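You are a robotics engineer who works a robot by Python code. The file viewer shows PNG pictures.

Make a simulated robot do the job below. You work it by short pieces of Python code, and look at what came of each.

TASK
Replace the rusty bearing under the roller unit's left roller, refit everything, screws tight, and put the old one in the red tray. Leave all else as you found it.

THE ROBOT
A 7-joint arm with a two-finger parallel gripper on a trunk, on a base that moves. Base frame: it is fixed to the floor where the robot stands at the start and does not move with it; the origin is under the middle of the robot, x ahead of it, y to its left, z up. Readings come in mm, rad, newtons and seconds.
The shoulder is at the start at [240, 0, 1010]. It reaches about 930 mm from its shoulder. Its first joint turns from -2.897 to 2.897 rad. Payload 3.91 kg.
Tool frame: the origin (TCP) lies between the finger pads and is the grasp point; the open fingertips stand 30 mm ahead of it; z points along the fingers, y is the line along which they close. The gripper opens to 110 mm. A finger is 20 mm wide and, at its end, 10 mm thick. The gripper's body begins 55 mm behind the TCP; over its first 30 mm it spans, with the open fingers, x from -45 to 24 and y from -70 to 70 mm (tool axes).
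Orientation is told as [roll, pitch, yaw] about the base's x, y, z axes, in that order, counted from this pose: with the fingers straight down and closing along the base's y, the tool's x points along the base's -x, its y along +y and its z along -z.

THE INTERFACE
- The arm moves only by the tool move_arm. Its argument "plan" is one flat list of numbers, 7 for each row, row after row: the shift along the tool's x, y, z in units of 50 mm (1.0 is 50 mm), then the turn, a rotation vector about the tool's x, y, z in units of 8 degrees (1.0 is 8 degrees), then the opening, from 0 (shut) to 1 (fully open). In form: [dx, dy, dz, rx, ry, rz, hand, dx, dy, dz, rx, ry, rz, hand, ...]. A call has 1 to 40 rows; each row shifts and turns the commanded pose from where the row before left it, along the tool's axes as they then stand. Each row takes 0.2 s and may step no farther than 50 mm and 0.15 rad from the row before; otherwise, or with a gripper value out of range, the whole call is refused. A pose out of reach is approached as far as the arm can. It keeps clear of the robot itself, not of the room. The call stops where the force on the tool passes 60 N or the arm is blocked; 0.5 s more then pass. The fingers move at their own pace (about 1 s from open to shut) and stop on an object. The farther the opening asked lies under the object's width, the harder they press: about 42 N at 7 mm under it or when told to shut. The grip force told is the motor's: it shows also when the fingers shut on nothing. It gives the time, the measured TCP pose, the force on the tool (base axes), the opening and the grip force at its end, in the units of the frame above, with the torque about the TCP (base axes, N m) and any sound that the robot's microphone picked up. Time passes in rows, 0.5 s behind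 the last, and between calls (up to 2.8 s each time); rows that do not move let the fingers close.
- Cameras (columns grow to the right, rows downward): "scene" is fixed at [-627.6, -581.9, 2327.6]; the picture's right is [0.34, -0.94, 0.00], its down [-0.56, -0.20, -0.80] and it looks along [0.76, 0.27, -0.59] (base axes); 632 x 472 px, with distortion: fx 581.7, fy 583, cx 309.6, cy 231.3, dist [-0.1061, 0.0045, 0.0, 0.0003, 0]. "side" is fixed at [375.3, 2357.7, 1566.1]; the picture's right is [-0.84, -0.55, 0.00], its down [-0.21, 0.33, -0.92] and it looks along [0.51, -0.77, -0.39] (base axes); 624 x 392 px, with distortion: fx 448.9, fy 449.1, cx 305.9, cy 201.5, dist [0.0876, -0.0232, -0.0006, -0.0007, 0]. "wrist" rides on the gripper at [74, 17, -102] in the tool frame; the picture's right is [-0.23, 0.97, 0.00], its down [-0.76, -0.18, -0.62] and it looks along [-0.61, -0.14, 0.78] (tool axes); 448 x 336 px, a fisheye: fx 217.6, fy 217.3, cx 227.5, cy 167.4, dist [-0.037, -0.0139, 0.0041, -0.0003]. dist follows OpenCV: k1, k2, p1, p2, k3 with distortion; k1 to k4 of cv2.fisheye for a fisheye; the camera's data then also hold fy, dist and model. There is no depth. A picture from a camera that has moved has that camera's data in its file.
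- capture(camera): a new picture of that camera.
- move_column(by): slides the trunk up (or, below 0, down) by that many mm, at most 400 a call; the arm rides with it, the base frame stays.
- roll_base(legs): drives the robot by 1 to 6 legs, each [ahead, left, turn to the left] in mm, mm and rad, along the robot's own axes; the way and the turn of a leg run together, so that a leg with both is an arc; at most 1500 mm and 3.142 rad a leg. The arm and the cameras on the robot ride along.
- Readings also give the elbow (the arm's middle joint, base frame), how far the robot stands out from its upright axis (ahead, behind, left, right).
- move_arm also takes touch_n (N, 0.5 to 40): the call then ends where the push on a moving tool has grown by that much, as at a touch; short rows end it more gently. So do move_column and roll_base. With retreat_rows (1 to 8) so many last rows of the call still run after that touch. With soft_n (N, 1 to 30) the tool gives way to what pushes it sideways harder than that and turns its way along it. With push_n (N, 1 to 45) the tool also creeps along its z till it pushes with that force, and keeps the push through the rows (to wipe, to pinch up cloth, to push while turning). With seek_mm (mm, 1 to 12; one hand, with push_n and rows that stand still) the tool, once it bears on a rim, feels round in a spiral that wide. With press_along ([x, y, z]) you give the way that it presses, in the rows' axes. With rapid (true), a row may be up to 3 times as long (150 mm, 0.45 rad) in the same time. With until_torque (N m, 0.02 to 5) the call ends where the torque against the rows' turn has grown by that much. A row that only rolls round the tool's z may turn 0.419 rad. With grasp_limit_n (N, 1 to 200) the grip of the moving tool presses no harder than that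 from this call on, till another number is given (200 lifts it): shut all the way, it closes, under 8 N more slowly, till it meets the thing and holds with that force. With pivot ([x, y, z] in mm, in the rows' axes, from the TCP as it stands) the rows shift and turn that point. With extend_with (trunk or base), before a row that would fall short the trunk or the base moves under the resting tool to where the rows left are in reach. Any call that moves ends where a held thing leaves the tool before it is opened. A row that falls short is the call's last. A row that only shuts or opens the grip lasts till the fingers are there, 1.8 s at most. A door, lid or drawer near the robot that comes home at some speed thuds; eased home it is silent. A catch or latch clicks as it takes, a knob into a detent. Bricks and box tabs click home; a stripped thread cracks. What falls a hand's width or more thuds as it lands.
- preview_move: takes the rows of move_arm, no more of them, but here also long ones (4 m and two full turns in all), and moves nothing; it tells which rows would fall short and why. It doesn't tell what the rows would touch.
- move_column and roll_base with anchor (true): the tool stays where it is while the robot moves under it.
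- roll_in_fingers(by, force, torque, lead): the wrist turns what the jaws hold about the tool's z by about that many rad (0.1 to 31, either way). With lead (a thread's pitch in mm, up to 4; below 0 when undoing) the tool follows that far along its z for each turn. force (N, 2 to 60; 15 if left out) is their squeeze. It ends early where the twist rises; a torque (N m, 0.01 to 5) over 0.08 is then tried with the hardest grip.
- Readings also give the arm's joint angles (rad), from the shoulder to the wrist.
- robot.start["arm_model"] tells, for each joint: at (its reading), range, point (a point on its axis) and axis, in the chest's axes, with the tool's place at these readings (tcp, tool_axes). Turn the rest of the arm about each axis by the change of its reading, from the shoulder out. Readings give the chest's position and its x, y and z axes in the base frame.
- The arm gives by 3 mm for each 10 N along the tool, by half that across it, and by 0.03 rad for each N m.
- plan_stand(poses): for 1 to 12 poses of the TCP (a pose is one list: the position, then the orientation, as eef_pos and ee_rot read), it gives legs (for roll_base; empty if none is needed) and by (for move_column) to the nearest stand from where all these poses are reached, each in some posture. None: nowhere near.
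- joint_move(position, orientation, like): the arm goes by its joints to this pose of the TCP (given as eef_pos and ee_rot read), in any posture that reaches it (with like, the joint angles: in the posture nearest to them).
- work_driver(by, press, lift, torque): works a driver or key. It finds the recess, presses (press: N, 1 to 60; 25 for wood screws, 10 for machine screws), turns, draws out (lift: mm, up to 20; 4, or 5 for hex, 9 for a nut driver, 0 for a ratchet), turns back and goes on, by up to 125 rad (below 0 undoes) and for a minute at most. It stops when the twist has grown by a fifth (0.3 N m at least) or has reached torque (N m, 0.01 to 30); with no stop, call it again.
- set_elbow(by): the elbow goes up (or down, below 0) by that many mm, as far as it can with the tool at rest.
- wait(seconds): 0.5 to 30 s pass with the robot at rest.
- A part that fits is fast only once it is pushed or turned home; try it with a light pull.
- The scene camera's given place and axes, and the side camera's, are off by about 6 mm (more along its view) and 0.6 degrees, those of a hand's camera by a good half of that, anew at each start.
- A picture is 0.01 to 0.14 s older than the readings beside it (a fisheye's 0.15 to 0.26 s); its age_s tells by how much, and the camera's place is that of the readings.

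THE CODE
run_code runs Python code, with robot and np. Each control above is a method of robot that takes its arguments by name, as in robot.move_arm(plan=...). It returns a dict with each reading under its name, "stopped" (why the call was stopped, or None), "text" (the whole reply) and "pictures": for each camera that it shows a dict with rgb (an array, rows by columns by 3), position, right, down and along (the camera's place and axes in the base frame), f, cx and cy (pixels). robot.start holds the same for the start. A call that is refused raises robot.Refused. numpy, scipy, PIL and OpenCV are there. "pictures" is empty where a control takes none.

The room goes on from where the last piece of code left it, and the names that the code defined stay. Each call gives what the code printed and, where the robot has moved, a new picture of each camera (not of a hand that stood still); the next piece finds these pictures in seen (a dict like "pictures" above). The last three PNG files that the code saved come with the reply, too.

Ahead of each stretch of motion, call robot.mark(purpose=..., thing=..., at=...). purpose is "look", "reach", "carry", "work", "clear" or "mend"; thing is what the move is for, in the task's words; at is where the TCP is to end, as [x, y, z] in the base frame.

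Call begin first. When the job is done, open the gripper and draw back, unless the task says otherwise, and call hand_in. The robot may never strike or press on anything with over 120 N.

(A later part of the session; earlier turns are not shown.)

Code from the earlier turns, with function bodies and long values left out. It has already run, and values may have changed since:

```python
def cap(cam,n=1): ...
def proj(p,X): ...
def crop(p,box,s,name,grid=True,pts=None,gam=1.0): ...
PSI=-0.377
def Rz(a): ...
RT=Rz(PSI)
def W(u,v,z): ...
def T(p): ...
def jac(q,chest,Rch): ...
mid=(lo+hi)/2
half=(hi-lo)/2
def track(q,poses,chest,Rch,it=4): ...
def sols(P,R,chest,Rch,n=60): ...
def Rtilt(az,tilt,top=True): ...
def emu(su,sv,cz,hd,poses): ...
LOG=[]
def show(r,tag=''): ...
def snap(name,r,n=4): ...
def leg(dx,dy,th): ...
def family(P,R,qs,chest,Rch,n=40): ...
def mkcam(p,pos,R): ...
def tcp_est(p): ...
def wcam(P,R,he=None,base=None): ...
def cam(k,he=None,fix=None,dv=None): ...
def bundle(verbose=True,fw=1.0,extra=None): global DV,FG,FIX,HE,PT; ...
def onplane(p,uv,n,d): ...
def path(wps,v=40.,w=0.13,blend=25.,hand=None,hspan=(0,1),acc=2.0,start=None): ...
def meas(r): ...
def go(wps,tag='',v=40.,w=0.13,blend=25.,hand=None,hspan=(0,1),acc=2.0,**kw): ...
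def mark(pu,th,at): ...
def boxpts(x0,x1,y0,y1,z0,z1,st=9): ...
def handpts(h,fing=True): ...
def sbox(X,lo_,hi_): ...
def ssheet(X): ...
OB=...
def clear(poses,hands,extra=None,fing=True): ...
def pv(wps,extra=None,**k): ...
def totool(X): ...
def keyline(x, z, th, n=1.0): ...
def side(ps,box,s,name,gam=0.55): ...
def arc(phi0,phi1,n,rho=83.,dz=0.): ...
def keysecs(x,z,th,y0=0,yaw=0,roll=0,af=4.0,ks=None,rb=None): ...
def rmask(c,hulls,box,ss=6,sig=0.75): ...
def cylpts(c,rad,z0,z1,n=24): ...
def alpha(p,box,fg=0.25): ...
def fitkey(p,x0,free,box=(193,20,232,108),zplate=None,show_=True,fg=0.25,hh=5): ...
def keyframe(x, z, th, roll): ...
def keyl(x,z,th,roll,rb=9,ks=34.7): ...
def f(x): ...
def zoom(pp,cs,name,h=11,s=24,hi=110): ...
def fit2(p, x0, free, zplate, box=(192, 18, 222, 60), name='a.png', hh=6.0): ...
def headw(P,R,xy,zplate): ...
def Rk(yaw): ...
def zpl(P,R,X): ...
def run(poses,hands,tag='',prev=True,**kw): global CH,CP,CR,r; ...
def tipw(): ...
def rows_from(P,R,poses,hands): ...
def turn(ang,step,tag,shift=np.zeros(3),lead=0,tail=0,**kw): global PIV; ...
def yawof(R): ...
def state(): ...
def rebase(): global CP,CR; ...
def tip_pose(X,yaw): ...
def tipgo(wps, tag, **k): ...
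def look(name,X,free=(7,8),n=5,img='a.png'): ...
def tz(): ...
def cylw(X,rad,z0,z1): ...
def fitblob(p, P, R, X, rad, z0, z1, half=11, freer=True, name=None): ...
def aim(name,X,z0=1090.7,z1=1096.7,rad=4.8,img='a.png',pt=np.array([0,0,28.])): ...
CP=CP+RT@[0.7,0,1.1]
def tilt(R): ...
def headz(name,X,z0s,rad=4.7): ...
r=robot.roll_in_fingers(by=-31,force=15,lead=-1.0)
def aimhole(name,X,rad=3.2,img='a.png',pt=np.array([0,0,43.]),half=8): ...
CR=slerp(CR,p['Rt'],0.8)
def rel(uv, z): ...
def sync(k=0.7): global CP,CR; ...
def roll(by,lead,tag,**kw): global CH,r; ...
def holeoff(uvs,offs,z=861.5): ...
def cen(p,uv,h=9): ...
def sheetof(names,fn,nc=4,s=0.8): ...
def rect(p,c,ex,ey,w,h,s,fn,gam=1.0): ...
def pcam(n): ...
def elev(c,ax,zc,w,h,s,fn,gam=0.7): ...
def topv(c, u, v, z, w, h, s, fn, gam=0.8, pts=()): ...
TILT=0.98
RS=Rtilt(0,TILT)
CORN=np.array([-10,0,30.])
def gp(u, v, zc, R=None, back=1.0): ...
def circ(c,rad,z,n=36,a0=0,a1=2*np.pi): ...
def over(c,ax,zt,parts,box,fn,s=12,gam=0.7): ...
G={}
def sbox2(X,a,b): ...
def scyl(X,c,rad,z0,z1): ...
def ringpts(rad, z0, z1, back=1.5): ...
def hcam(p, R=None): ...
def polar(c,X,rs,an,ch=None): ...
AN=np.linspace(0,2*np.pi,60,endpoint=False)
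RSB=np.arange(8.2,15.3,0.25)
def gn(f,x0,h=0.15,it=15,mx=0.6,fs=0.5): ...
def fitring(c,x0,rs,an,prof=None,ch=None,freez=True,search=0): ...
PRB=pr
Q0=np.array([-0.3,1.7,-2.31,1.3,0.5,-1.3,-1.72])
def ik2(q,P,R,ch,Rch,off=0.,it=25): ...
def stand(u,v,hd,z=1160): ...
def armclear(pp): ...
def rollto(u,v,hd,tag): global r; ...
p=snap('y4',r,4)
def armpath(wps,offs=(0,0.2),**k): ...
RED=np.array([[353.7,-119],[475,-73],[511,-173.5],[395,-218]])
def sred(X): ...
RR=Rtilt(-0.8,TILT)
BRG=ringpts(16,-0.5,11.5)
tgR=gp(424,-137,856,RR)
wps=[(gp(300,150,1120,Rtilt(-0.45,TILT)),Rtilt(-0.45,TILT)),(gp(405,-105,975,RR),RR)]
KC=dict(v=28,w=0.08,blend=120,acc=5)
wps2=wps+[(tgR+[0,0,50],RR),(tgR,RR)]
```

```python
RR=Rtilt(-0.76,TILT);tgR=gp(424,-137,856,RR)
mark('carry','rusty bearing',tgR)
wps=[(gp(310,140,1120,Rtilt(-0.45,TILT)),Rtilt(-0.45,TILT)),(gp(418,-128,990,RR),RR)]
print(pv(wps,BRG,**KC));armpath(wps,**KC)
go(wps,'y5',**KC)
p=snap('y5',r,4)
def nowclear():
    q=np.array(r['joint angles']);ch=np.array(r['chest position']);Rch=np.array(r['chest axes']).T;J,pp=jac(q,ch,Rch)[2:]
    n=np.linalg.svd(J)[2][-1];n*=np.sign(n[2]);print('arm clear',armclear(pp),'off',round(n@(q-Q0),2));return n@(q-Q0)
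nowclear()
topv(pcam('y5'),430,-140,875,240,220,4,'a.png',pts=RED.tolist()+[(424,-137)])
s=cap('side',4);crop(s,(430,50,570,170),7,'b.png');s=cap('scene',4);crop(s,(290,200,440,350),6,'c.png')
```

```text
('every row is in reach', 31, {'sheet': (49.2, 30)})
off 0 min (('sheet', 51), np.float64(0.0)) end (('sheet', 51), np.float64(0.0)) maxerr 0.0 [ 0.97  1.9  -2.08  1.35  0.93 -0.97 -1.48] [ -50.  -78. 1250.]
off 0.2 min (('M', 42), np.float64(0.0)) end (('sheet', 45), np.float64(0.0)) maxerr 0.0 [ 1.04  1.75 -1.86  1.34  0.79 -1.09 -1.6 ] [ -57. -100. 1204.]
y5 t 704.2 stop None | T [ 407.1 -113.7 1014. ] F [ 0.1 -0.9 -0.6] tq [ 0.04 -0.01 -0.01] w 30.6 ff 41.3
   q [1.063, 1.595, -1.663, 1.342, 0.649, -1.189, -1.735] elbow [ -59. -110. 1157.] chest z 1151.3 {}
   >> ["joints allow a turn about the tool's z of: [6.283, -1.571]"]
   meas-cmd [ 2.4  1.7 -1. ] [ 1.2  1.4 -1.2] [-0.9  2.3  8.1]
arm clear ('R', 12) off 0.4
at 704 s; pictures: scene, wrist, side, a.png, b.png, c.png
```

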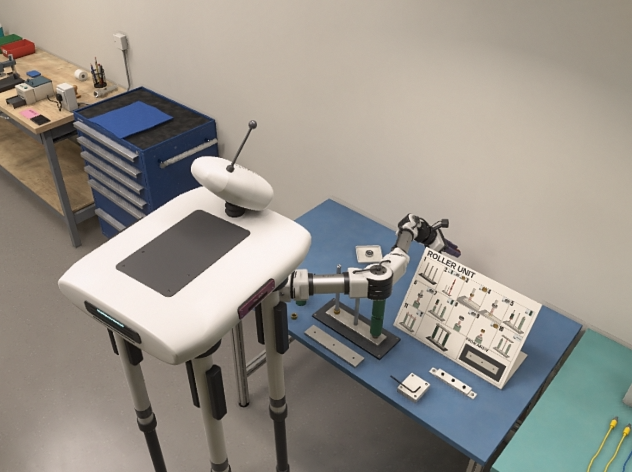

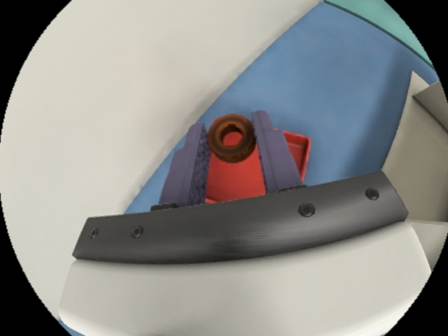

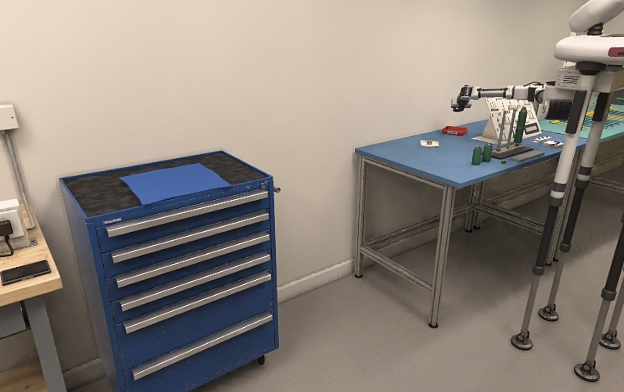

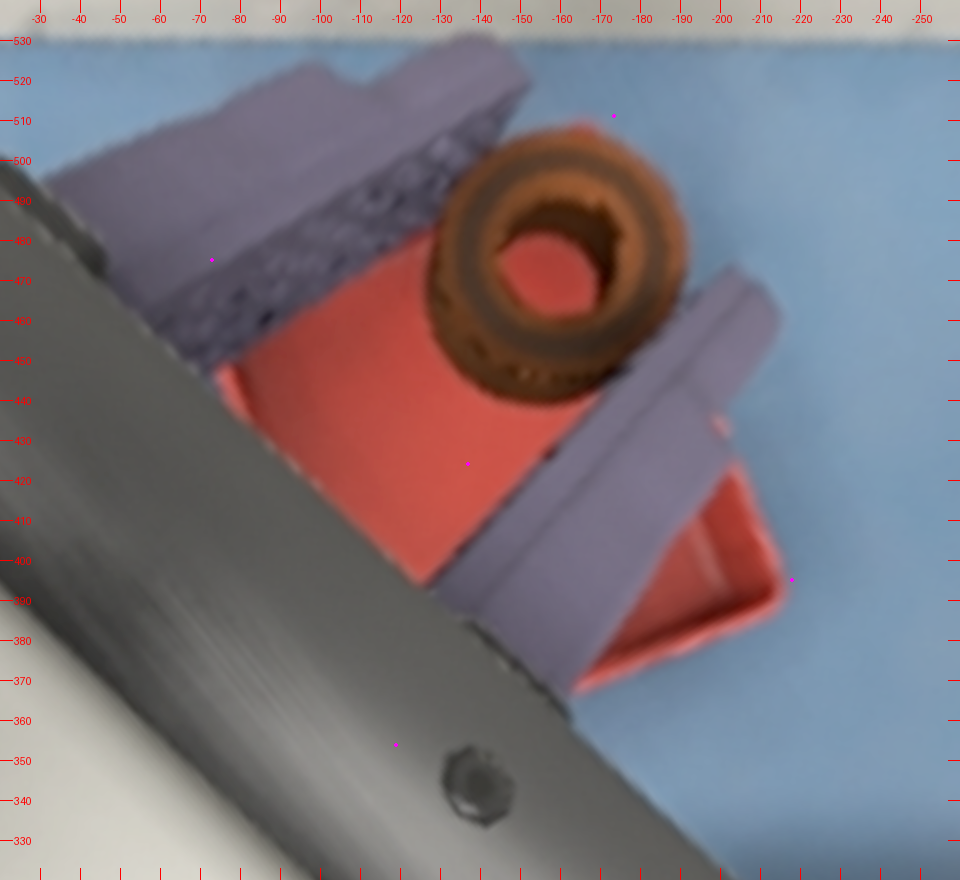

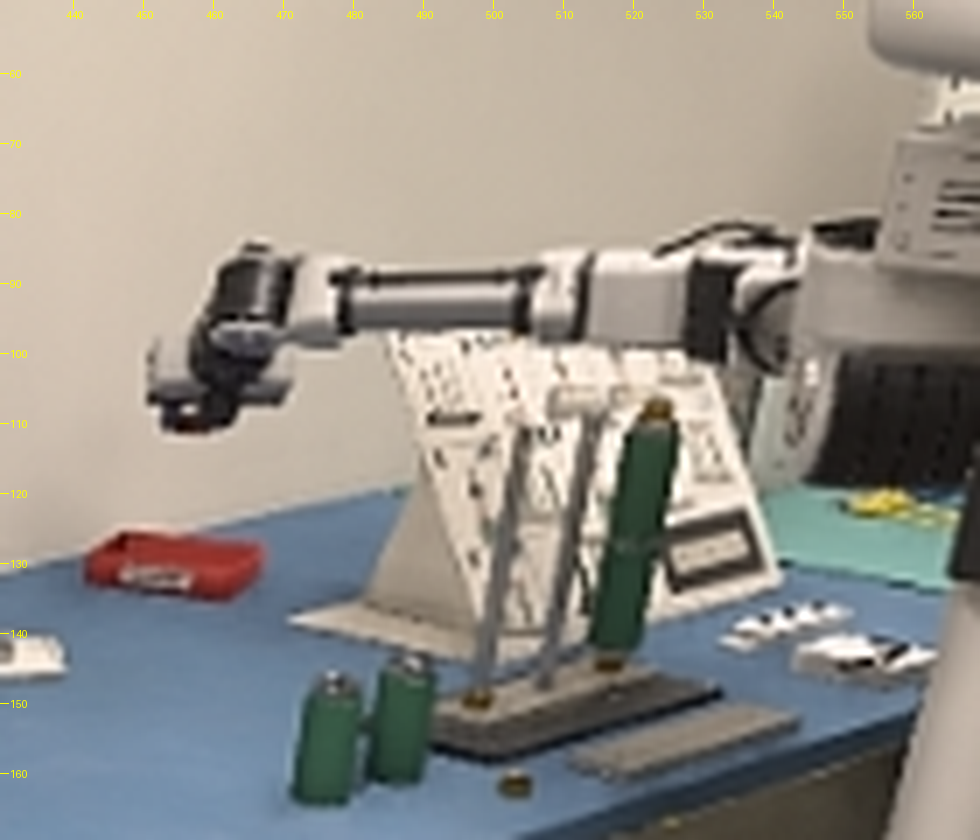

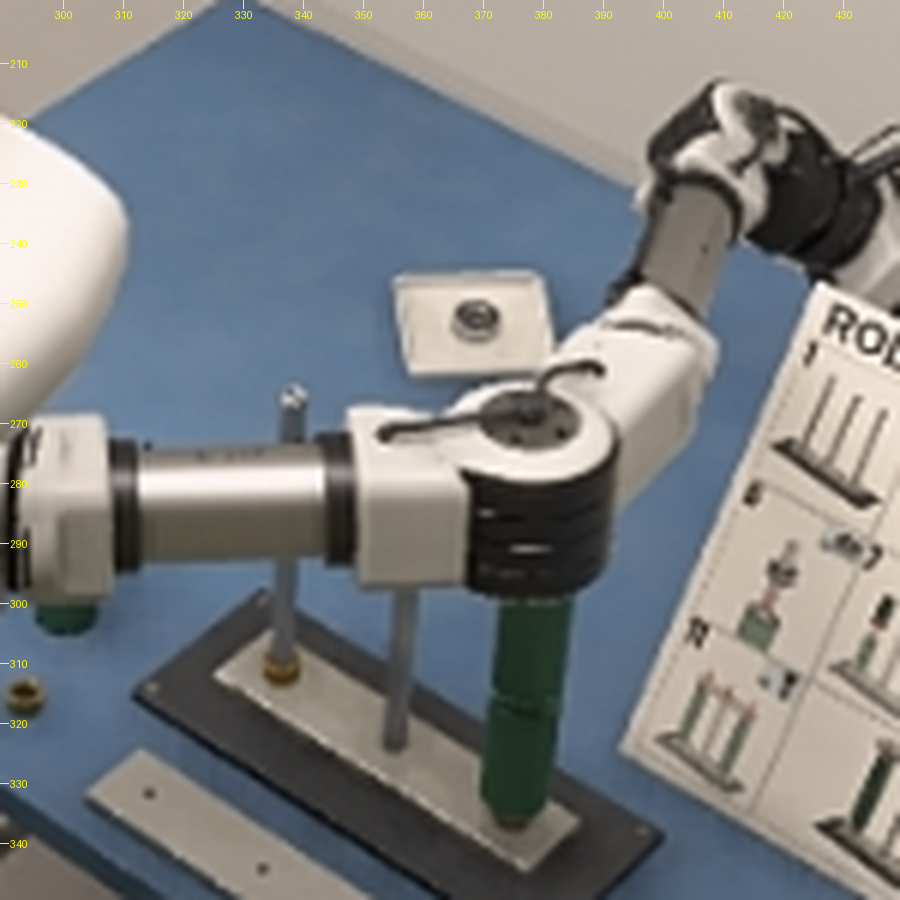

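```python
r=robot.set_elbow(by=130);show(r,'y6');print(r['text'].split('chest axes')[1]);nowclear();sync(0.7)
```

```text
y6 t 705.7 stop None | T [ 407.  -114.1 1014.2] F [-0.4 -0.7 -1.1] tq [0.02 0.01 0.  ] w 30.6 ff 41.6
   q [0.857, 2.04, -2.347, 1.342, 1.082, -0.817, -1.367] elbow [ -35.  -43. 1291.] chest z 1149.6 {}
: [[0.9711, -0.2385, 0.0], [0.2385, 0.9711, 0.0002], [0.0, -0.0002, 1.0]]
arm clear ('sheet', 52) off -0.22
at 706 s; pictures: scene, wrist, side
```

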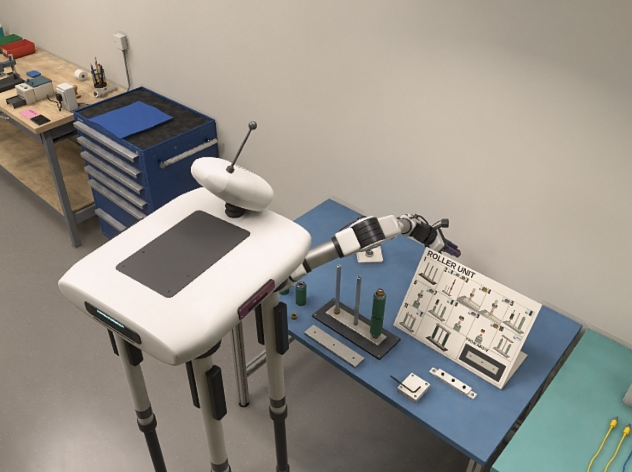

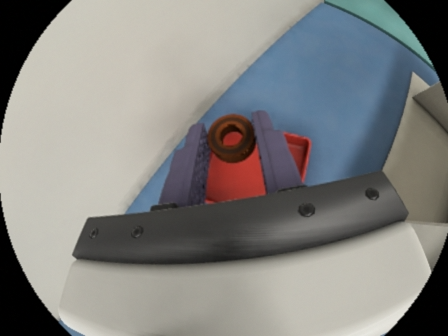

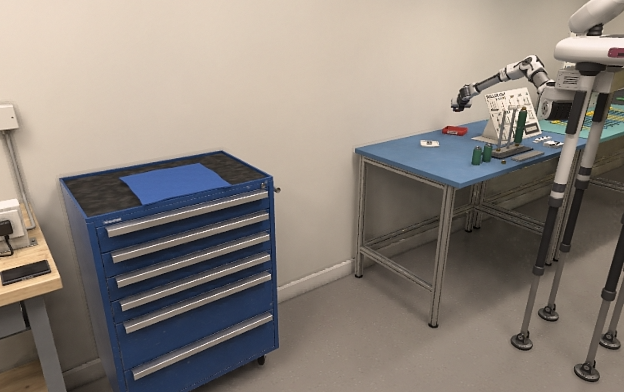

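```python
tgR=gp(422,-135,856,RR)
go([(np.r_[tgR[:2],CP[2]-48],RR)],'y7',v=16,acc=2)
nowclear();p=snap('y7',r,3)
topv(pcam('y7'),430,-140,875,240,220,4,'a.png',pts=RED.tolist()+[(422,-135)])
```

```text
y7 t 707.4 stop None | T [ 409.6 -121.9  967.2] F [ 0.7  0.4 -0.9] tq [ 0.01 -0.01 -0.04] w 30.6 ff 42.0
   q [0.918, 1.861, -2.199, 1.295, 0.901, -0.895, -1.382] elbow [ -36.  -68. 1233.] chest z 1150.1 {}
   >> ["joints allow a turn about the tool's z of: [5.585, -1.745]"]
   meas-cmd [0.9 0.5 0.7] [-0.2  0.9  0.6] [ 4.8 -4.6 -3.6]
arm clear ('sheet', 39) off -0.06
at 707 s; pictures: scene, wrist, side, a.png
```

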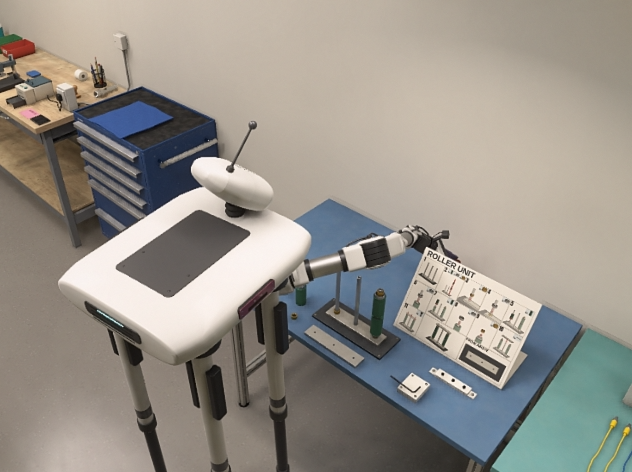

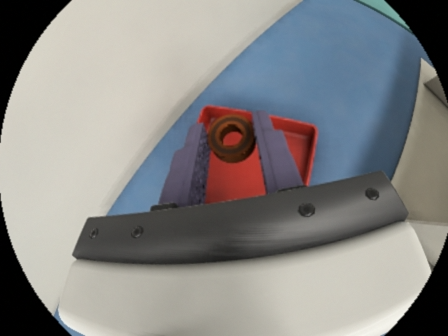

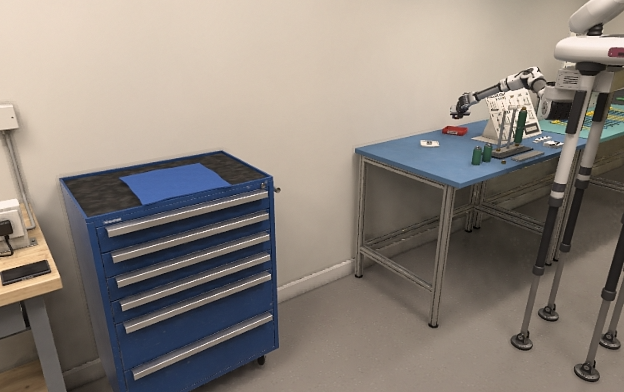

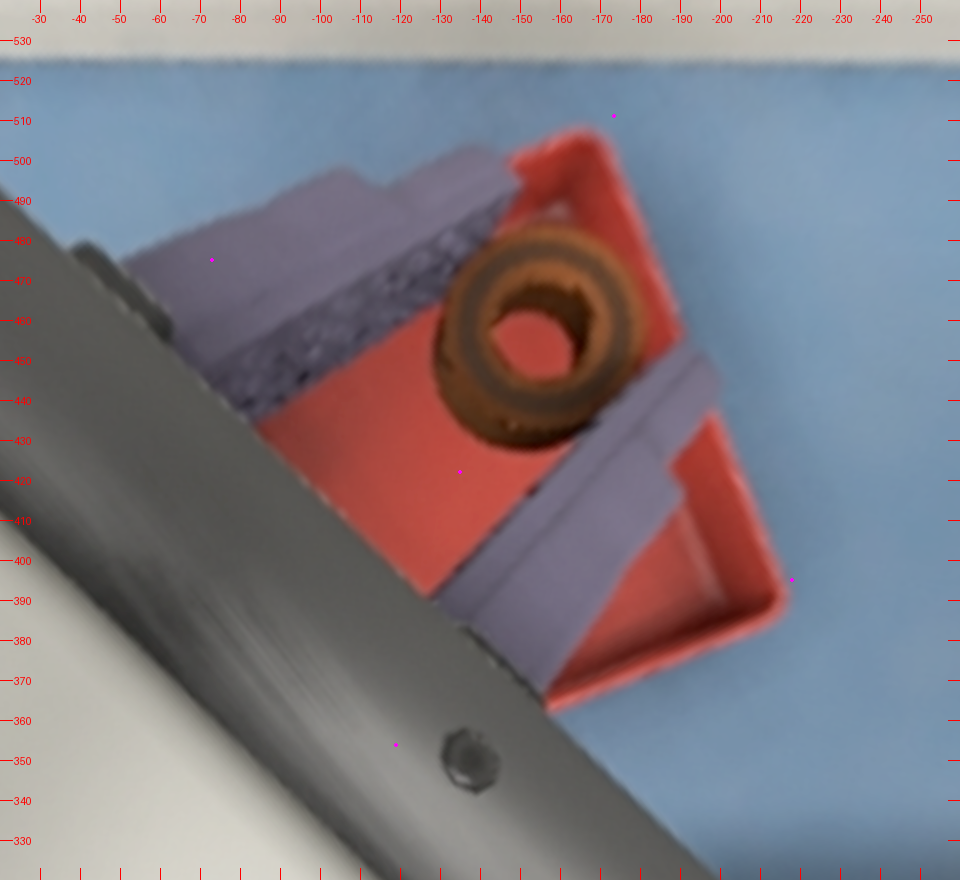

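```python
L=[(t,d) for t,d in LOG if 'joint angles' in d]
for (t0,a),(t1,b) in zip(L[:-1],L[1:]):
    qa,qb=np.array(a['joint angles']),np.array(b['joint angles']);dq=qb-qa
    if np.linalg.norm(dq)>0.9 or b['t']<440: continue
    n=np.linalg.svd(jac((qa+qb)/2,np.zeros(3),np.eye(3))[2])[2][-1];n*=np.sign(n[2])
    if abs(dq@n)>0.008 or np.linalg.norm(dq)>0.1: print(t1,round(b['t']),round(b['t']-a['t'],1),'dP',(T(b['eef_pos'])-T(a['eef_pos'])).round(),'|dq|',np.linalg.norm(dq).round(2),'null',(dq@n).round(3),'dq',dq.round(2),'q',qb.round(1))
```

```text
roll 460 40.3 dP [-1.  1.  6.] |dq| 0.1 null 0.092 dq [-0.02 -0.03  0.05 -0.02 -0.04 -0.06  0.  ] q [ 0.3  1.7 -1.2  1.5  1.7 -2.  -2.6]
lift 461 1.4 dP [-1. -0. 18.] |dq| 0.23 null -0.222 dq [ 0.03  0.13 -0.1  -0.03  0.13  0.08 -0.03] q [ 0.3  1.8 -1.3  1.4  1.8 -1.9 -2.6]
align 468 1.5 dP [ -1.   4. -10.] |dq| 0.03 null -0.018 dq [ 0.   -0.01 -0.02  0.01  0.    0.02  0.01] q [ 0.8  1.5 -1.6  1.1  1.6 -1.5 -1.9]
deeper 549 1.3 dP [ 1.  0. -2.] |dq| 0.21 null -0.212 dq [ 0.03  0.1  -0.12  0.    0.11  0.1  -0.  ] q [ 0.1  1.7 -1.2  1.4  1.7 -1.9 -2.7]
roll 588 39.6 dP [-1.  0.  3.] |dq| 0.2 null 0.101 dq [-0.01 -0.04  0.05  0.   -0.05 -0.04  0.18] q [ 0.1  1.7 -1.2  1.4  1.6 -2.  -2.5]
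lift 590 1.7 dP [ 0. -1. 21.] |dq| 0.33 null -0.326 dq [ 0.03  0.17 -0.16 -0.03  0.19  0.13 -0.04] q [ 0.1  1.9 -1.4  1.4  1.8 -1.8 -2.5]
t3 611 2.1 dP [ 0. -0. 20.] |dq| 0.06 null 0.012 dq [-0.01  0.02  0.03 -0.03  0.02 -0.04 -0.01] q [ 0.3  1.9 -1.4  1.5  1.9 -1.8 -0.7]
u1 626 2.4 dP [48.  1. -8.] |dq| 0.19 null 0.005 dq [-0.03 -0.03 -0.06 -0.13 -0.05  0.08 -0.07] q [ 0.4  1.9 -1.5  2.2  0.8 -1.4 -1.5]
v0 639 3.0 dP [ 108. -108.  146.] |dq| 0.81 null 0.063 dq [ 0.44  0.24  0.3   0.    0.25  0.34 -0.37] q [ 0.4  1.8 -1.7  2.2  0.7 -1.3 -1.4]
v2 646 5.6 dP [ -1.  -1. 116.] |dq| 0.48 null 0.175 dq [ 0.05  0.04  0.32 -0.04  0.25 -0.1  -0.23] q [ 0.4  1.9 -1.4  2.2  0.9 -1.4 -1.6]
x0 659 3.8 dP [  30. -226.   42.] |dq| 0.81 null 0.004 dq [ 0.62  0.18 -0.04  0.42 -0.08  0.22 -0.06] q [ 0.3  1.7 -2.   2.2  0.5 -1.3 -1.2]
x1 662 2.7 dP [ 1. -3. -2.] |dq| 0.02 null -0.019 dq [ 0.01  0.02 -0.    0.01  0.01  0.01  0.01] q [ 0.3  1.8 -2.   2.2  0.5 -1.3 -1.2]
x2 671 9.1 dP [ -0.  -2. 203.] |dq| 0.82 null 0.277 dq [ 0.13  0.1   0.54 -0.    0.44 -0.13 -0.38] q [ 0.4  1.9 -1.4  2.2  0.9 -1.4 -1.6]
y0 682 3.7 dP [  26. -144.   19.] |dq| 0.51 null 0.005 dq [ 0.39  0.11 -0.06  0.19 -0.08  0.21 -0.04] q [ 0.3  1.7 -2.   2.1  0.4 -1.3 -1.2]
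y2 694 9.5 dP [ -1.   1. 210.] |dq| 0.83 null 0.172 dq [ 0.14  0.2   0.52  0.04  0.5  -0.08 -0.33] q [ 0.4  1.9 -1.5  2.2  0.9 -1.4 -1.5]
y3 695 1.7 dP [ 0. -0. 61.] |dq| 0.26 null 0.096 dq [ 0.01  0.01  0.17 -0.06  0.12 -0.07 -0.13] q [ 0.4  1.9 -1.3  2.1  1.  -1.5 -1.7]
y7 707 1.7 dP [  3.  -8. -47.] |dq| 0.31 null 0.273 dq [ 0.06 -0.18  0.15 -0.05 -0.18 -0.08 -0.01] q [ 0.9  1.9 -2.2  1.3  0.9 -0.9 -1.4]
at 707 s; pictures: none, as the robot has not moved
```

```python
EQ=[]
for (t0,a),(t1,b) in zip(L[:-1],L[1:]):
    if b['t']-a['t']>2.9 and 'roll' not in t1 and t1 not in('y4','y6') and b['joint angles'][5]<0 and b['stopped'] is None and b['t']>380: EQ.append((t1,np.array(b['joint angles'])))
def feats(q):
    p_,r_,J,pp=jac(q,np.zeros(3),np.eye(3));x=(q-mid)/half;Js=J/np.r_[1000,1000,1000,300,300,300][:,None];sv=np.linalg.svd(Js)[1]
    J2=J/300;sv2=np.linalg.svd(J2)[1]
    return np.array([(x**2).sum(),(x**4).sum(),(x**8).sum(),np.log(sv).sum(),sv.prod()*10,np.log(sv[-1]),pp[3][2]/300,pp[3][1]/300,pp[3][0]/300,(q**2).sum()/5])
FN=['x2','x4','x8','logm','m','logsmin','ez','ey','ex','q2']
def grad(q):
    n=np.linalg.svd(jac(q,np.zeros(3),np.eye(3))[2])[2][-1];n*=np.sign(n[2]);return (feats(q+0.01*n)-feats(q-0.01*n))/0.02
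GG=np.array([grad(q) for t,q in EQ]);print(FN)
for (t,q),g in zip(EQ,GG): print(t,q.round(1),g.round(2))
```

```text
['x2', 'x4', 'x8', 'logm', 'm', 'logsmin', 'ez', 'ey', 'ex', 'q2']
toH2 [ 0.8  1.5 -1.6  1.1  1.6 -1.5 -1.9] [-0.51 -0.25  0.07  0.    0.    0.01 -0.38 -0.   -0.01 -0.75]
toL [ 0.2  1.9 -1.5  1.4  1.9 -1.7 -0.6] [-0.61 -0.53 -0.28  0.05  0.05  0.05 -0.46  0.02  0.18 -0.81]
toH3 [ 0.7  1.5 -1.6  1.   1.5 -1.5 -2. ] [-0.52 -0.24  0.07 -0.   -0.    0.01 -0.32  0.01 -0.01 -0.77]
t0 [ 0.3  1.9 -1.4  1.5  1.9 -1.7 -0.7] [-0.56 -0.37  0.01  0.04  0.03  0.04 -0.49  0.02  0.17 -0.76]
t4 [ 0.6  1.6 -1.7  2.   1.5 -1.4 -0.4] [-0.37 -0.25 -0.04  0.08  0.06  0.08 -0.67 -0.11 -0.04 -0.5 ]
u0 [ 0.4  1.9 -1.5  2.3  0.9 -1.5 -1.5] [-0.33 -0.52 -0.63  0.3   0.15  0.35 -0.72 -0.04  0.24 -0.2 ]
u4 [-0.1  1.6 -2.   2.2  0.4 -1.7 -1. ] [-0.33 -0.29 -0.03  0.    0.    0.   -0.63 -0.31  0.03 -0.28]
v0 [ 0.4  1.8 -1.7  2.2  0.7 -1.3 -1.4] [-0.4  -0.65 -0.61  0.23  0.14  0.22 -0.69 -0.18  0.13 -0.25]
v2 [ 0.4  1.9 -1.4  2.2  0.9 -1.4 -1.6] [-0.33 -0.48 -0.56  0.31  0.2   0.12 -0.69  0.01  0.23 -0.23]
v3 [-0.3  1.6 -1.9  1.7  0.6 -1.5 -1.2] [-0.4  -0.33 -0.12  0.02  0.02  0.01 -0.57 -0.19  0.06 -0.4 ]
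x0 [ 0.3  1.7 -2.   2.2  0.5 -1.3 -1.2] [-0.41 -0.64 -0.48  0.11  0.07  0.08 -0.65 -0.29  0.03 -0.27]
x2 [ 0.4  1.9 -1.4  2.2  0.9 -1.4 -1.6] [-0.33 -0.49 -0.56  0.31  0.19  0.15 -0.69  0.01  0.23 -0.23]
x3 [-0.1  1.6 -1.9  2.   0.5 -1.5 -1.2] [-0.37 -0.36 -0.14  0.02  0.02  0.01 -0.62 -0.24  0.03 -0.32]
y0 [ 0.3  1.7 -2.   2.1  0.4 -1.3 -1.2] [-0.4  -0.6  -0.43  0.06  0.04  0.05 -0.64 -0.32 -0.02 -0.27]
y2 [ 0.4  1.9 -1.5  2.2  0.9 -1.4 -1.5] [-0.37 -0.61 -0.73  0.33  0.2   0.34 -0.69 -0.05  0.23 -0.24]
y5 [ 1.1  1.6 -1.7  1.3  0.6 -1.2 -1.7] [-0.4  -0.35 -0.15  0.13  0.12  0.04 -0.49 -0.03 -0.03 -0.37]
at 707 s; pictures: none, as the robot has not moved
```

```python
r=robot.set_elbow(by=60);show(r,'y8');nowclear();sync(0.7)
assert T(r['elbow'])[2]>1265
tg=gp(421,-134,862,RR)
run([(CP+(tg-CP)*s,RR) for s in(0.2,0.55,0.87,1.0)],[0]*4,'y9');nowclear()
p=snap('y9',r,3)
s=cap('side',4);crop(s,(430,50,570,170),7,'b.png')
```

```text
y8 t 708.5 stop None | T [ 409.7 -121.8  967.7] F [-0.1 -0.1 -1.3] tq [ 0.05  0.01 -0.02] w 30.6 ff 41.5
   q [0.752, 2.011, -2.545, 1.297, 1.07, -0.717, -1.22] elbow [ -16.  -23. 1277.] chest z 1149.9 {}
arm clear ('sheet', 49) off -0.38
y9 t 709.7 stop None | T [ 406.7 -122.1  886.2] F [ 0.4 -0.2 -0.4] tq [-0.    0.01  0.01] w 30.6 ff 41.9
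   q [0.864, 1.737, -2.3, 1.227, 0.777, -0.853, -1.246] elbow [ -23.  -62. 1190.] chest z 1153.7 {}
   >> ["joints allow a turn about the tool's z of: [5.411, -1.92]"]
   meas-cmd [-1.  -0.7 -0.8] [ 0.8  0.6 -0.3] [-0.5 -3.7 -1.3]
arm clear ('sheet', 36) off -0.09
at 710 s; pictures: scene, wrist, side, b.png
```

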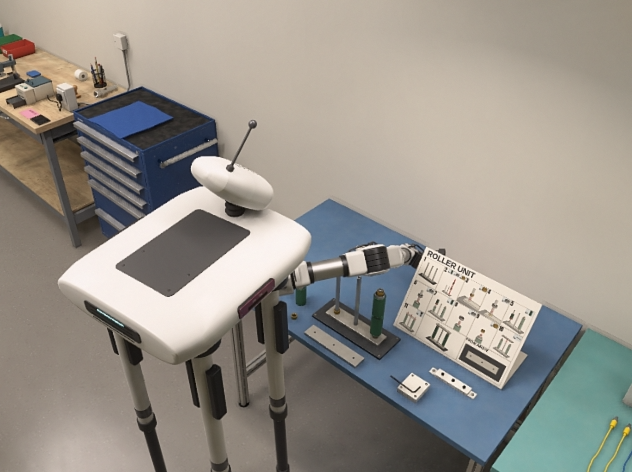

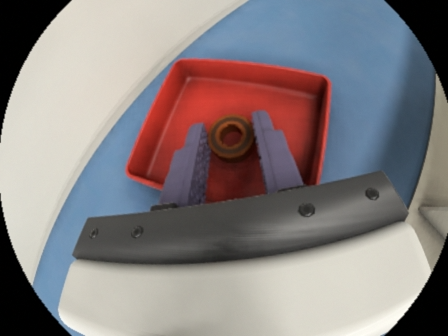

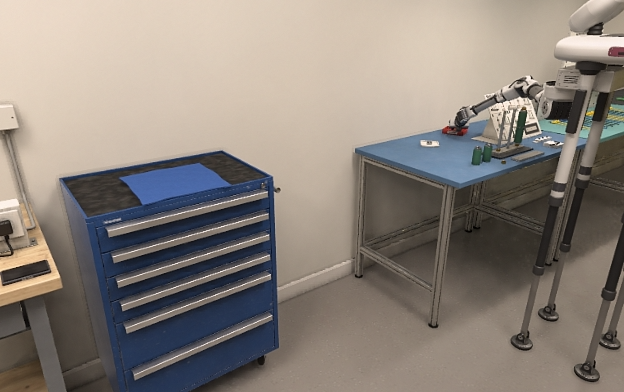

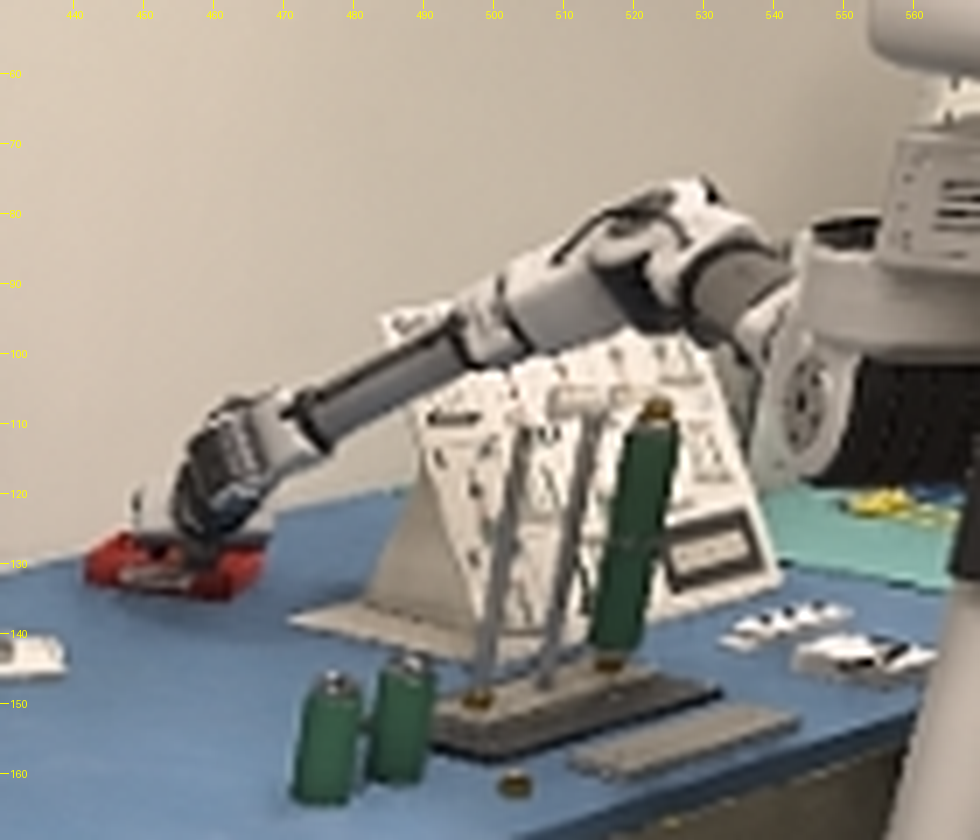

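```python
r=robot.move_column(by=-10,touch_n=2.5);show(r,'y10');rebase();CR=RR;nowclear();print(T(CP+CR@CORN))
p=snap('y10',r,3);crop(p,(170,80,300,200),7,'a.png',gam=0.7)
```

```text
y10 t 711.0 stop the force on the tool changed by as much as was asked; the commanded pose is now the measured one | T [ 407.  -122.3  880.7] F [-0.3  0.2  0.9] tq [0.03 0.01 0.  ] w 30.6 ff 42.0
   q [0.864, 1.74, -2.304, 1.227, 0.78, -0.85, -1.246] elbow [ -21.  -58. 1184.] chest z 1147.7 {}
arm clear ('R', 33) off -0.09
[ 421.01 -135.98  856.07]
at 711 s; pictures: scene, wrist, side, a.png
```

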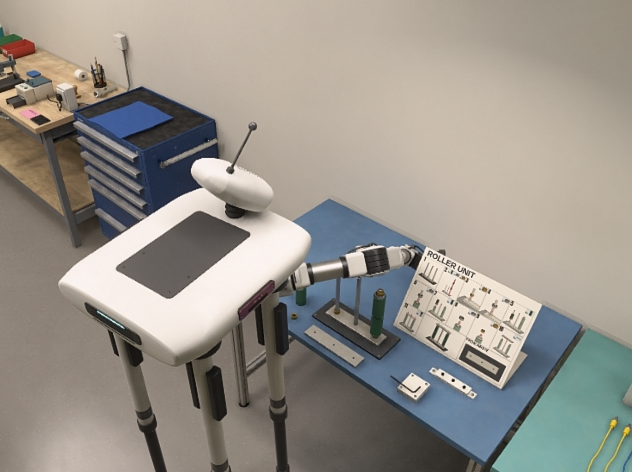

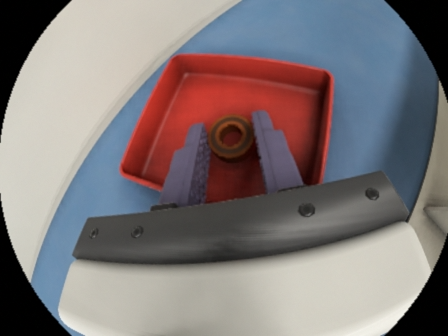

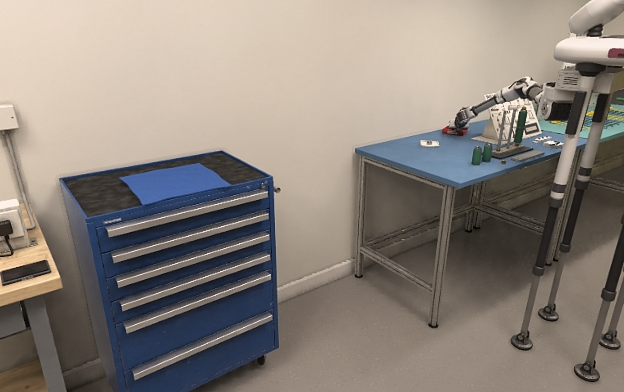

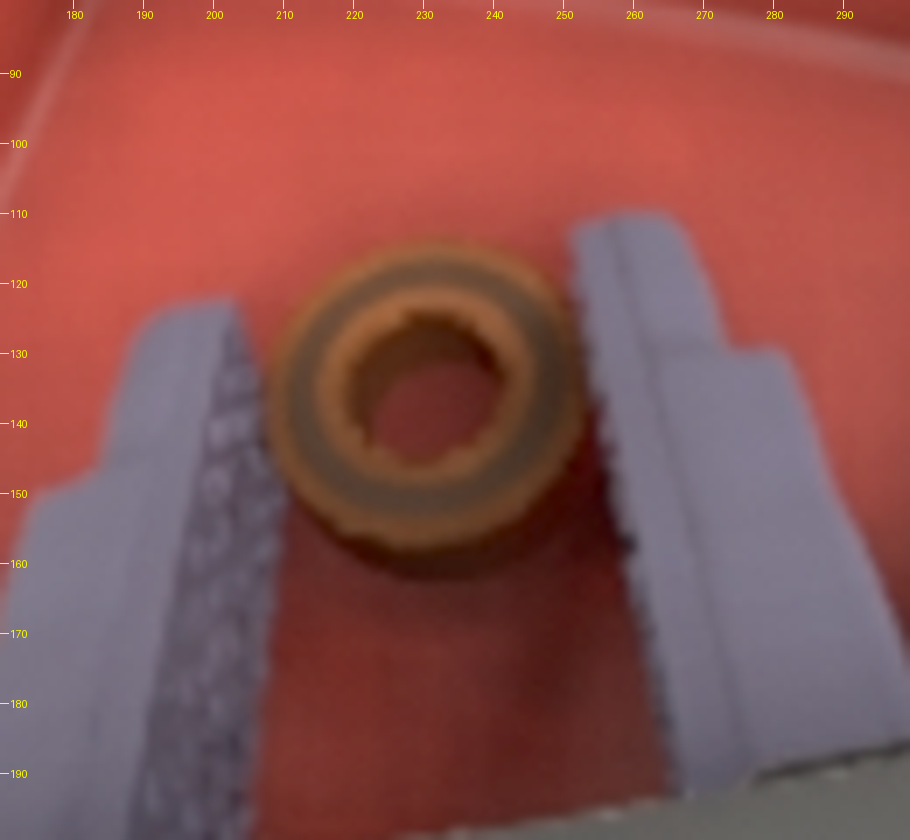

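```python
mark('clear','rusty bearing',CP+[0,0,200])
run([(CP,CR)],[46],'z0');nowclear()
assert r['width']>40 and T(r['elbow'])[2]>1155
p=snap('z0',r,2)
back=-(RR[:,2]*[1,1,0])/np.linalg.norm(RR[:2,2])
run([(CP+[0,0,z]+back*b,CR) for z,b in((20,0),(58,2),(104,10),(148,22),(182,34),(200,40))],[46]*6,'z1');nowclear()
p=snap('z1',r,3)
def swivel_clear(S,P,R,angs=(-5,5,20)):
    Wp=T(P-R[:,2]*207);d=Wp-S;l=np.linalg.norm(d);d/=l
    if l>715: return None
    rad=np.sqrt(361.5**2-(l/2)**2);rt=np.cross(d,[0,0,1.]);rt/=np.linalg.norm(rt);up=np.cross(rt,d);out=[]
    for a in np.radians(angs):
        E=(S+Wp)/2+rad*(np.cos(a)*rt+np.sin(a)*up);pp=[W(*x) for x in(S,S,S,E,E,Wp)];out.append(armclear(pp))
    return round(l),E.round(),out
for ub,vb,hd in((-541,128,.139),(-541,300,0),(-541,400,0),(-541,400,-0.31),(-600,400,0.),(-600,400,-.31),(-600,330,0),(-650,300,0),(-600,480,-0.31)):
    S=np.array([ub+241*np.cos(hd),vb+241*np.sin(hd),1150])
    for az in(0,-0.4,-0.8,-1.1):
        R_=Rtilt(az,TILT);print(ub,vb,hd,az,swivel_clear(S,gp(339,198,855,R_),R_))
```

```text
z0 t 711.8 stop None | T [ 407.  -122.3  880.7] F [0.5 0.2 0.2] tq [ 0.02 -0.02 -0.01] w 45.8 ff 0.1
   q [0.864, 1.74, -2.304, 1.229, 0.78, -0.852, -1.246] elbow [ -19.  -60. 1185.] chest z 1147.5 {}
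   meanF [ 0.38 -0.06  0.48]
   >> ["joints allow a turn about the tool's z of: [5.411, -1.92]"]
   meas-cmd [ 0.   0.4 -0.4] [-0.4  0.1 -0.4] [ 1.  -3.8 -0.6]
arm clear ('R', 32) off -0.09
z1 t 713.4 stop None | T [ 377.4  -96.7 1083.9] F [ 0.8  0.4 -0.2] tq [-0.    0.03 -0.01] w 45.8 ff 0.2
   q [1.103, 1.894, -1.801, 1.491, 0.909, -1.168, -1.604] elbow [ -81. -103. 1254.] chest z 1148.0 {}
   >> ["joints allow a turn about the tool's z of: [6.283, -1.571]"]
   meas-cmd [-0.6 -1.6  2.8] [-1.4 -2.3  2.9] [ 1.  -3.8  0.4]
arm clear ('sheet', 86) off 0.11
-541 128 0.139 0 (478, array([ -26.,  -72., 1160.]), [('R', -39), ('R', -43), ('M', -2)])
-541 128 0.139 -0.4 (503, array([  14.,  -14., 1157.]), [('M', -47), ('M', -47), ('M', 5)])
-541 128 0.139 -0.8 (559, array([  42.,   51., 1148.]), [('M', -25), ('L', -25), ('L', 13)])
-541 128 0.139 -1.1 (612, array([  54.,  101., 1136.]), [('L', -37), ('L', -29), ('L', 10)])
-541 300 0 0 (485, array([-103.,   -3., 1160.]), [('L', -42), ('L', -47), ('L', -33)])
-541 300 0 -0.4 (490, array([ -54.,   35., 1159.]), [('L', -34), ('L', -42), ('L', -8)])
-541 300 0 -0.8 (531, array([  -7.,   89., 1153.]), [('L', -52), ('L', -61), ('L', -2)])
-541 300 0 -1.1 (578, array([  21.,  134., 1144.]), [('L', -33), ('L', -28), ('L', 14)])
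-541 400 0 0 (516, array([-150.,   71., 1155.]), [('L', 6), ('L', 1), ('L', -1)])
-541 400 0 -0.4 (505, array([-107.,   95., 1157.]), [('L', 28), ('L', 21), ('L', 24)])
-541 400 0 -0.8 (534, array([ -52.,  137., 1153.]), [('L', 11), ('L', 1), ('L', 23)])
-541 400 0 -1.1 (575, array([ -16.,  177., 1145.]), [('L', 18), ('L', 15), ('L', 41)])
-541 400 -0.31 0 (502, array([-121.,   20., 1157.]), [('L', -28), ('L', -35), ('L', -32)])
-541 400 -0.31 -0.4 (503, array([ -74.,   54., 1157.]), [('L', -13), ('L', -21), ('L', -4)])
-541 400 -0.31 -0.8 (541, array([ -26.,  105., 1151.]), [('L', -32), ('L', -42), ('L', 0)])
-541 400 -0.31 -1.1 (586, array([   4.,  150., 1142.]), [('L', -16), ('L', -15), ('L', 20)])
-600 400 0.0 0 (568, array([-163.,   96., 1146.]), [('L', 19), ('L', 15), ('L', 15)])
-600 400 0.0 -0.4 (560, array([-128.,  122., 1148.]), [('r2', 48), ('L', 43), ('L', 46)])
-600 400 0.0 -0.8 (590, array([ -80.,  170., 1142.]), [('L', 49), ('L', 41), ('L', 52)])
-600 400 0.0 -1.1 (632, array([ -47.,  218., 1131.]), [('r2', 49), ('L', 64), ('L', 76)])
-600 400 -0.31 0 (557, array([-142.,   47., 1148.]), [('L', -12), ('L', -16), ('L', -17)])
-600 400 -0.31 -0.4 (559, array([-104.,   83., 1148.]), [('L', 13), ('L', 8), ('L', 13)])
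-600 400 -0.31 -0.8 (597, array([ -61.,  139., 1140.]), [('L', 11), ('L', 4), ('L', 21)])
-600 400 -0.31 -1.1 (643, array([ -35.,  193., 1127.]), [('L', 37), ('L', 35), ('L', 50)])
-600 330 0 0 (547, array([-139.,   43., 1150.]), [('L', -14), ('L', -19), ('L', -19)])
-600 330 0 -0.4 (548, array([ -99.,   78., 1150.]), [('L', 10), ('L', 4), ('L', 10)])
-600 330 0 -0.8 (586, array([ -56.,  134., 1142.]), [('L', 4), ('L', -4), ('L', 16)])
-600 330 0 -1.1 (632, array([ -28.,  185., 1131.]), [('L', 27), ('L', 25), ('L', 43)])
-650 300 0 0 (588, array([-147.,   51., 1142.]), [('L', -10), ('L', -14), ('L', -13)])
-650 300 0 -0.4 (594, array([-114.,   92., 1141.]), [('L', 20), ('L', 17), ('L', 20)])
-650 300 0 -0.8 (636, array([ -78.,  156., 1130.]), [('L', 31), ('L', 26), ('L', 36)])
-650 300 0 -1.1 (683, array([ -58.,  224., 1112.]), [('r2', 54), ('L', 73), ('L', 80)])
-600 480 -0.31 0 (581, array([-168.,  107., 1144.]), [('L', 25), ('L', 22), ('L', 22)])
-600 480 -0.31 -0.4 (572, array([-134.,  133., 1145.]), [('r2', 47), ('L', 52), ('L', 54)])
-600 480 -0.31 -0.8 (602, array([ -88.,  181., 1139.]), [('r2', 55), ('L', 54), ('L', 63)])
-600 480 -0.31 -1.1 (643, array([ -55.,  231., 1127.]), [('r2', 50), ('r2', 78), ('L', 90)])
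at 713 s; pictures: scene, wrist, side
```

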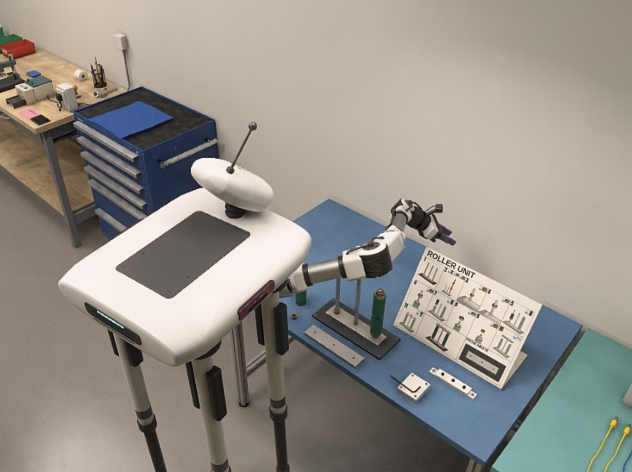

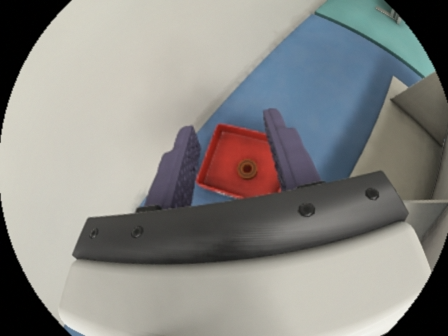

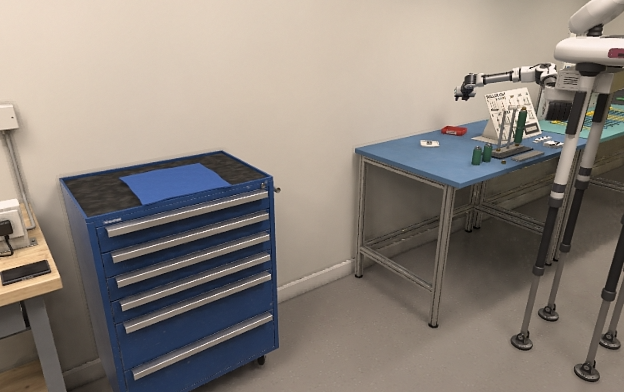

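```python
RN=Rtilt(-0.8,TILT)
for ub,vb in((-595,440),(-600,460)):
    hd=0.139;S=np.array([ub+241*np.cos(hd),vb+241*np.sin(hd),1150]);print(swivel_clear(S,gp(339,198,855,RN),RN))
mark('reach','new bearing',gp(339,198,855,RN))
rollto(-598,445,0.139,'n0');nowclear()
p=snap('n0',r,4)
topv(pcam('n0'),340,200,866,200,200,4,'a.png',pts=[(339.4,198.2)])
```

```text
(600, array([-103.,  216., 1139.]), [('r2', 55), ('r2', 78), ('L', 98)])
(610, array([-110.,  233., 1137.]), [('r1', 56), ('r1', 77), ('r1', 104)])
leg [-12.63 321.48   0.  ]
n0 t 716.7 stop None | T [ 322.8  226.2 1083.7] F [0.2 0.2 0.4] tq [ 0.02 -0.01  0.02] w 45.8 ff 0.1
   q [1.101, 1.894, -1.803, 1.491, 0.909, -1.168, -1.602] elbow [-139.  211. 1256.] chest z 1148.3 {}
base [-602.   441.3    0. ] 0.146 [926.0, 340.0, 340.0, 389.0]
arm clear ('L', 175) off 0.11
at 717 s; pictures: scene, wrist, side, a.png
```

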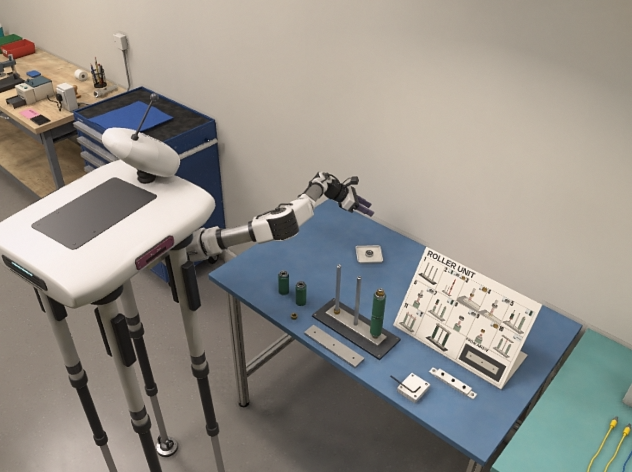

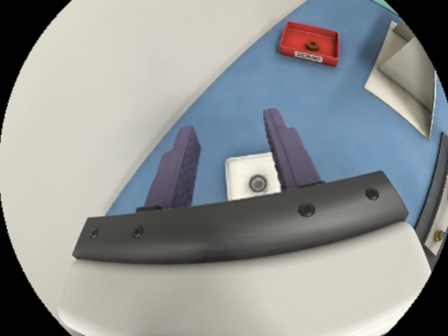

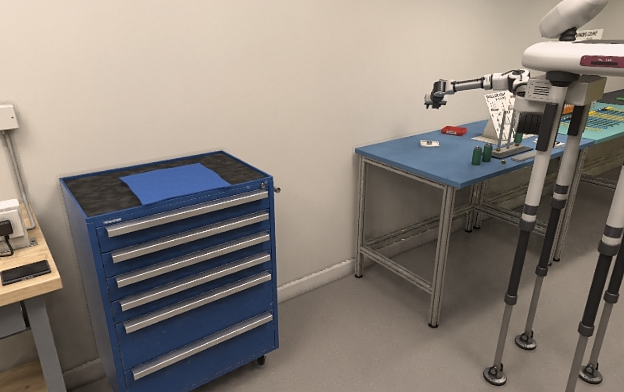

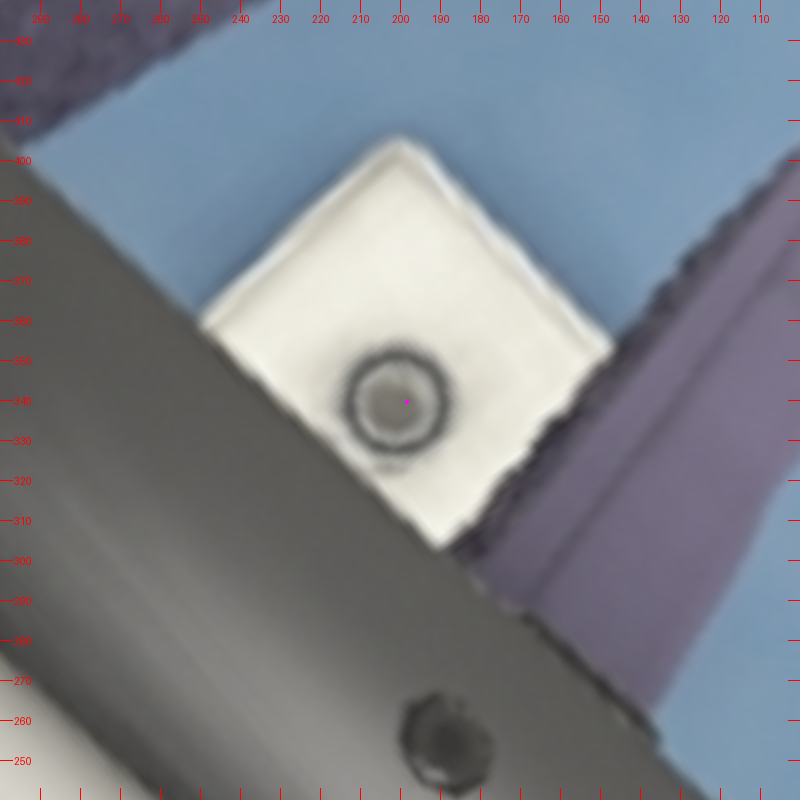

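```python
tg=gp(339.5,201,872,RN,back=1.5)
KR=dict(v=26,w=0.1,acc=4)
print(pv([(tg,RN)],**KR))
go([(tg,RN)],'n1',hand=50,**KR);nowclear()
p=snap('n1',r,5)
x,_,e_=fitring(hcam(p,RS),[17.8,0,-31],RSB,AN,PRB,search=5);print(x.round(2),e_,T(CP+RN@RS.T@RT@x))
crop(p,(170,80,300,200),7,'a.png',gam=0.9,pts=proj(hcam(p,RS),cylpts(RT@x,16,x[2],x[2]-12)))
```

```text
('every row is in reach', 12, {'table': (22.0, 11)})
n1 t 719.7 stop None | T [324.8 211.6 897. ] F [0.2 0.9 0.6] tq [-0.    0.01  0.03] w 49.8 ff 0.0
   q [1.019, 1.599, -1.995, 1.363, 0.602, -1.1, -1.374] elbow [-104.  223. 1153.] chest z 1155.5 {}
   >> ["joints allow a turn about the tool's z of: [5.411, -1.92]"]
   meas-cmd [-2.3 -2.2 -0. ] [-0.9 -1.5  0.9] [ 1.5 -0.1 -4.9]
arm clear ('L', 106) off 0.24
[ 16.65   1.53 -27.89] 0.21 [339.76 202.92 869.13]
at 720 s; pictures: scene, wrist, side, a.png
```

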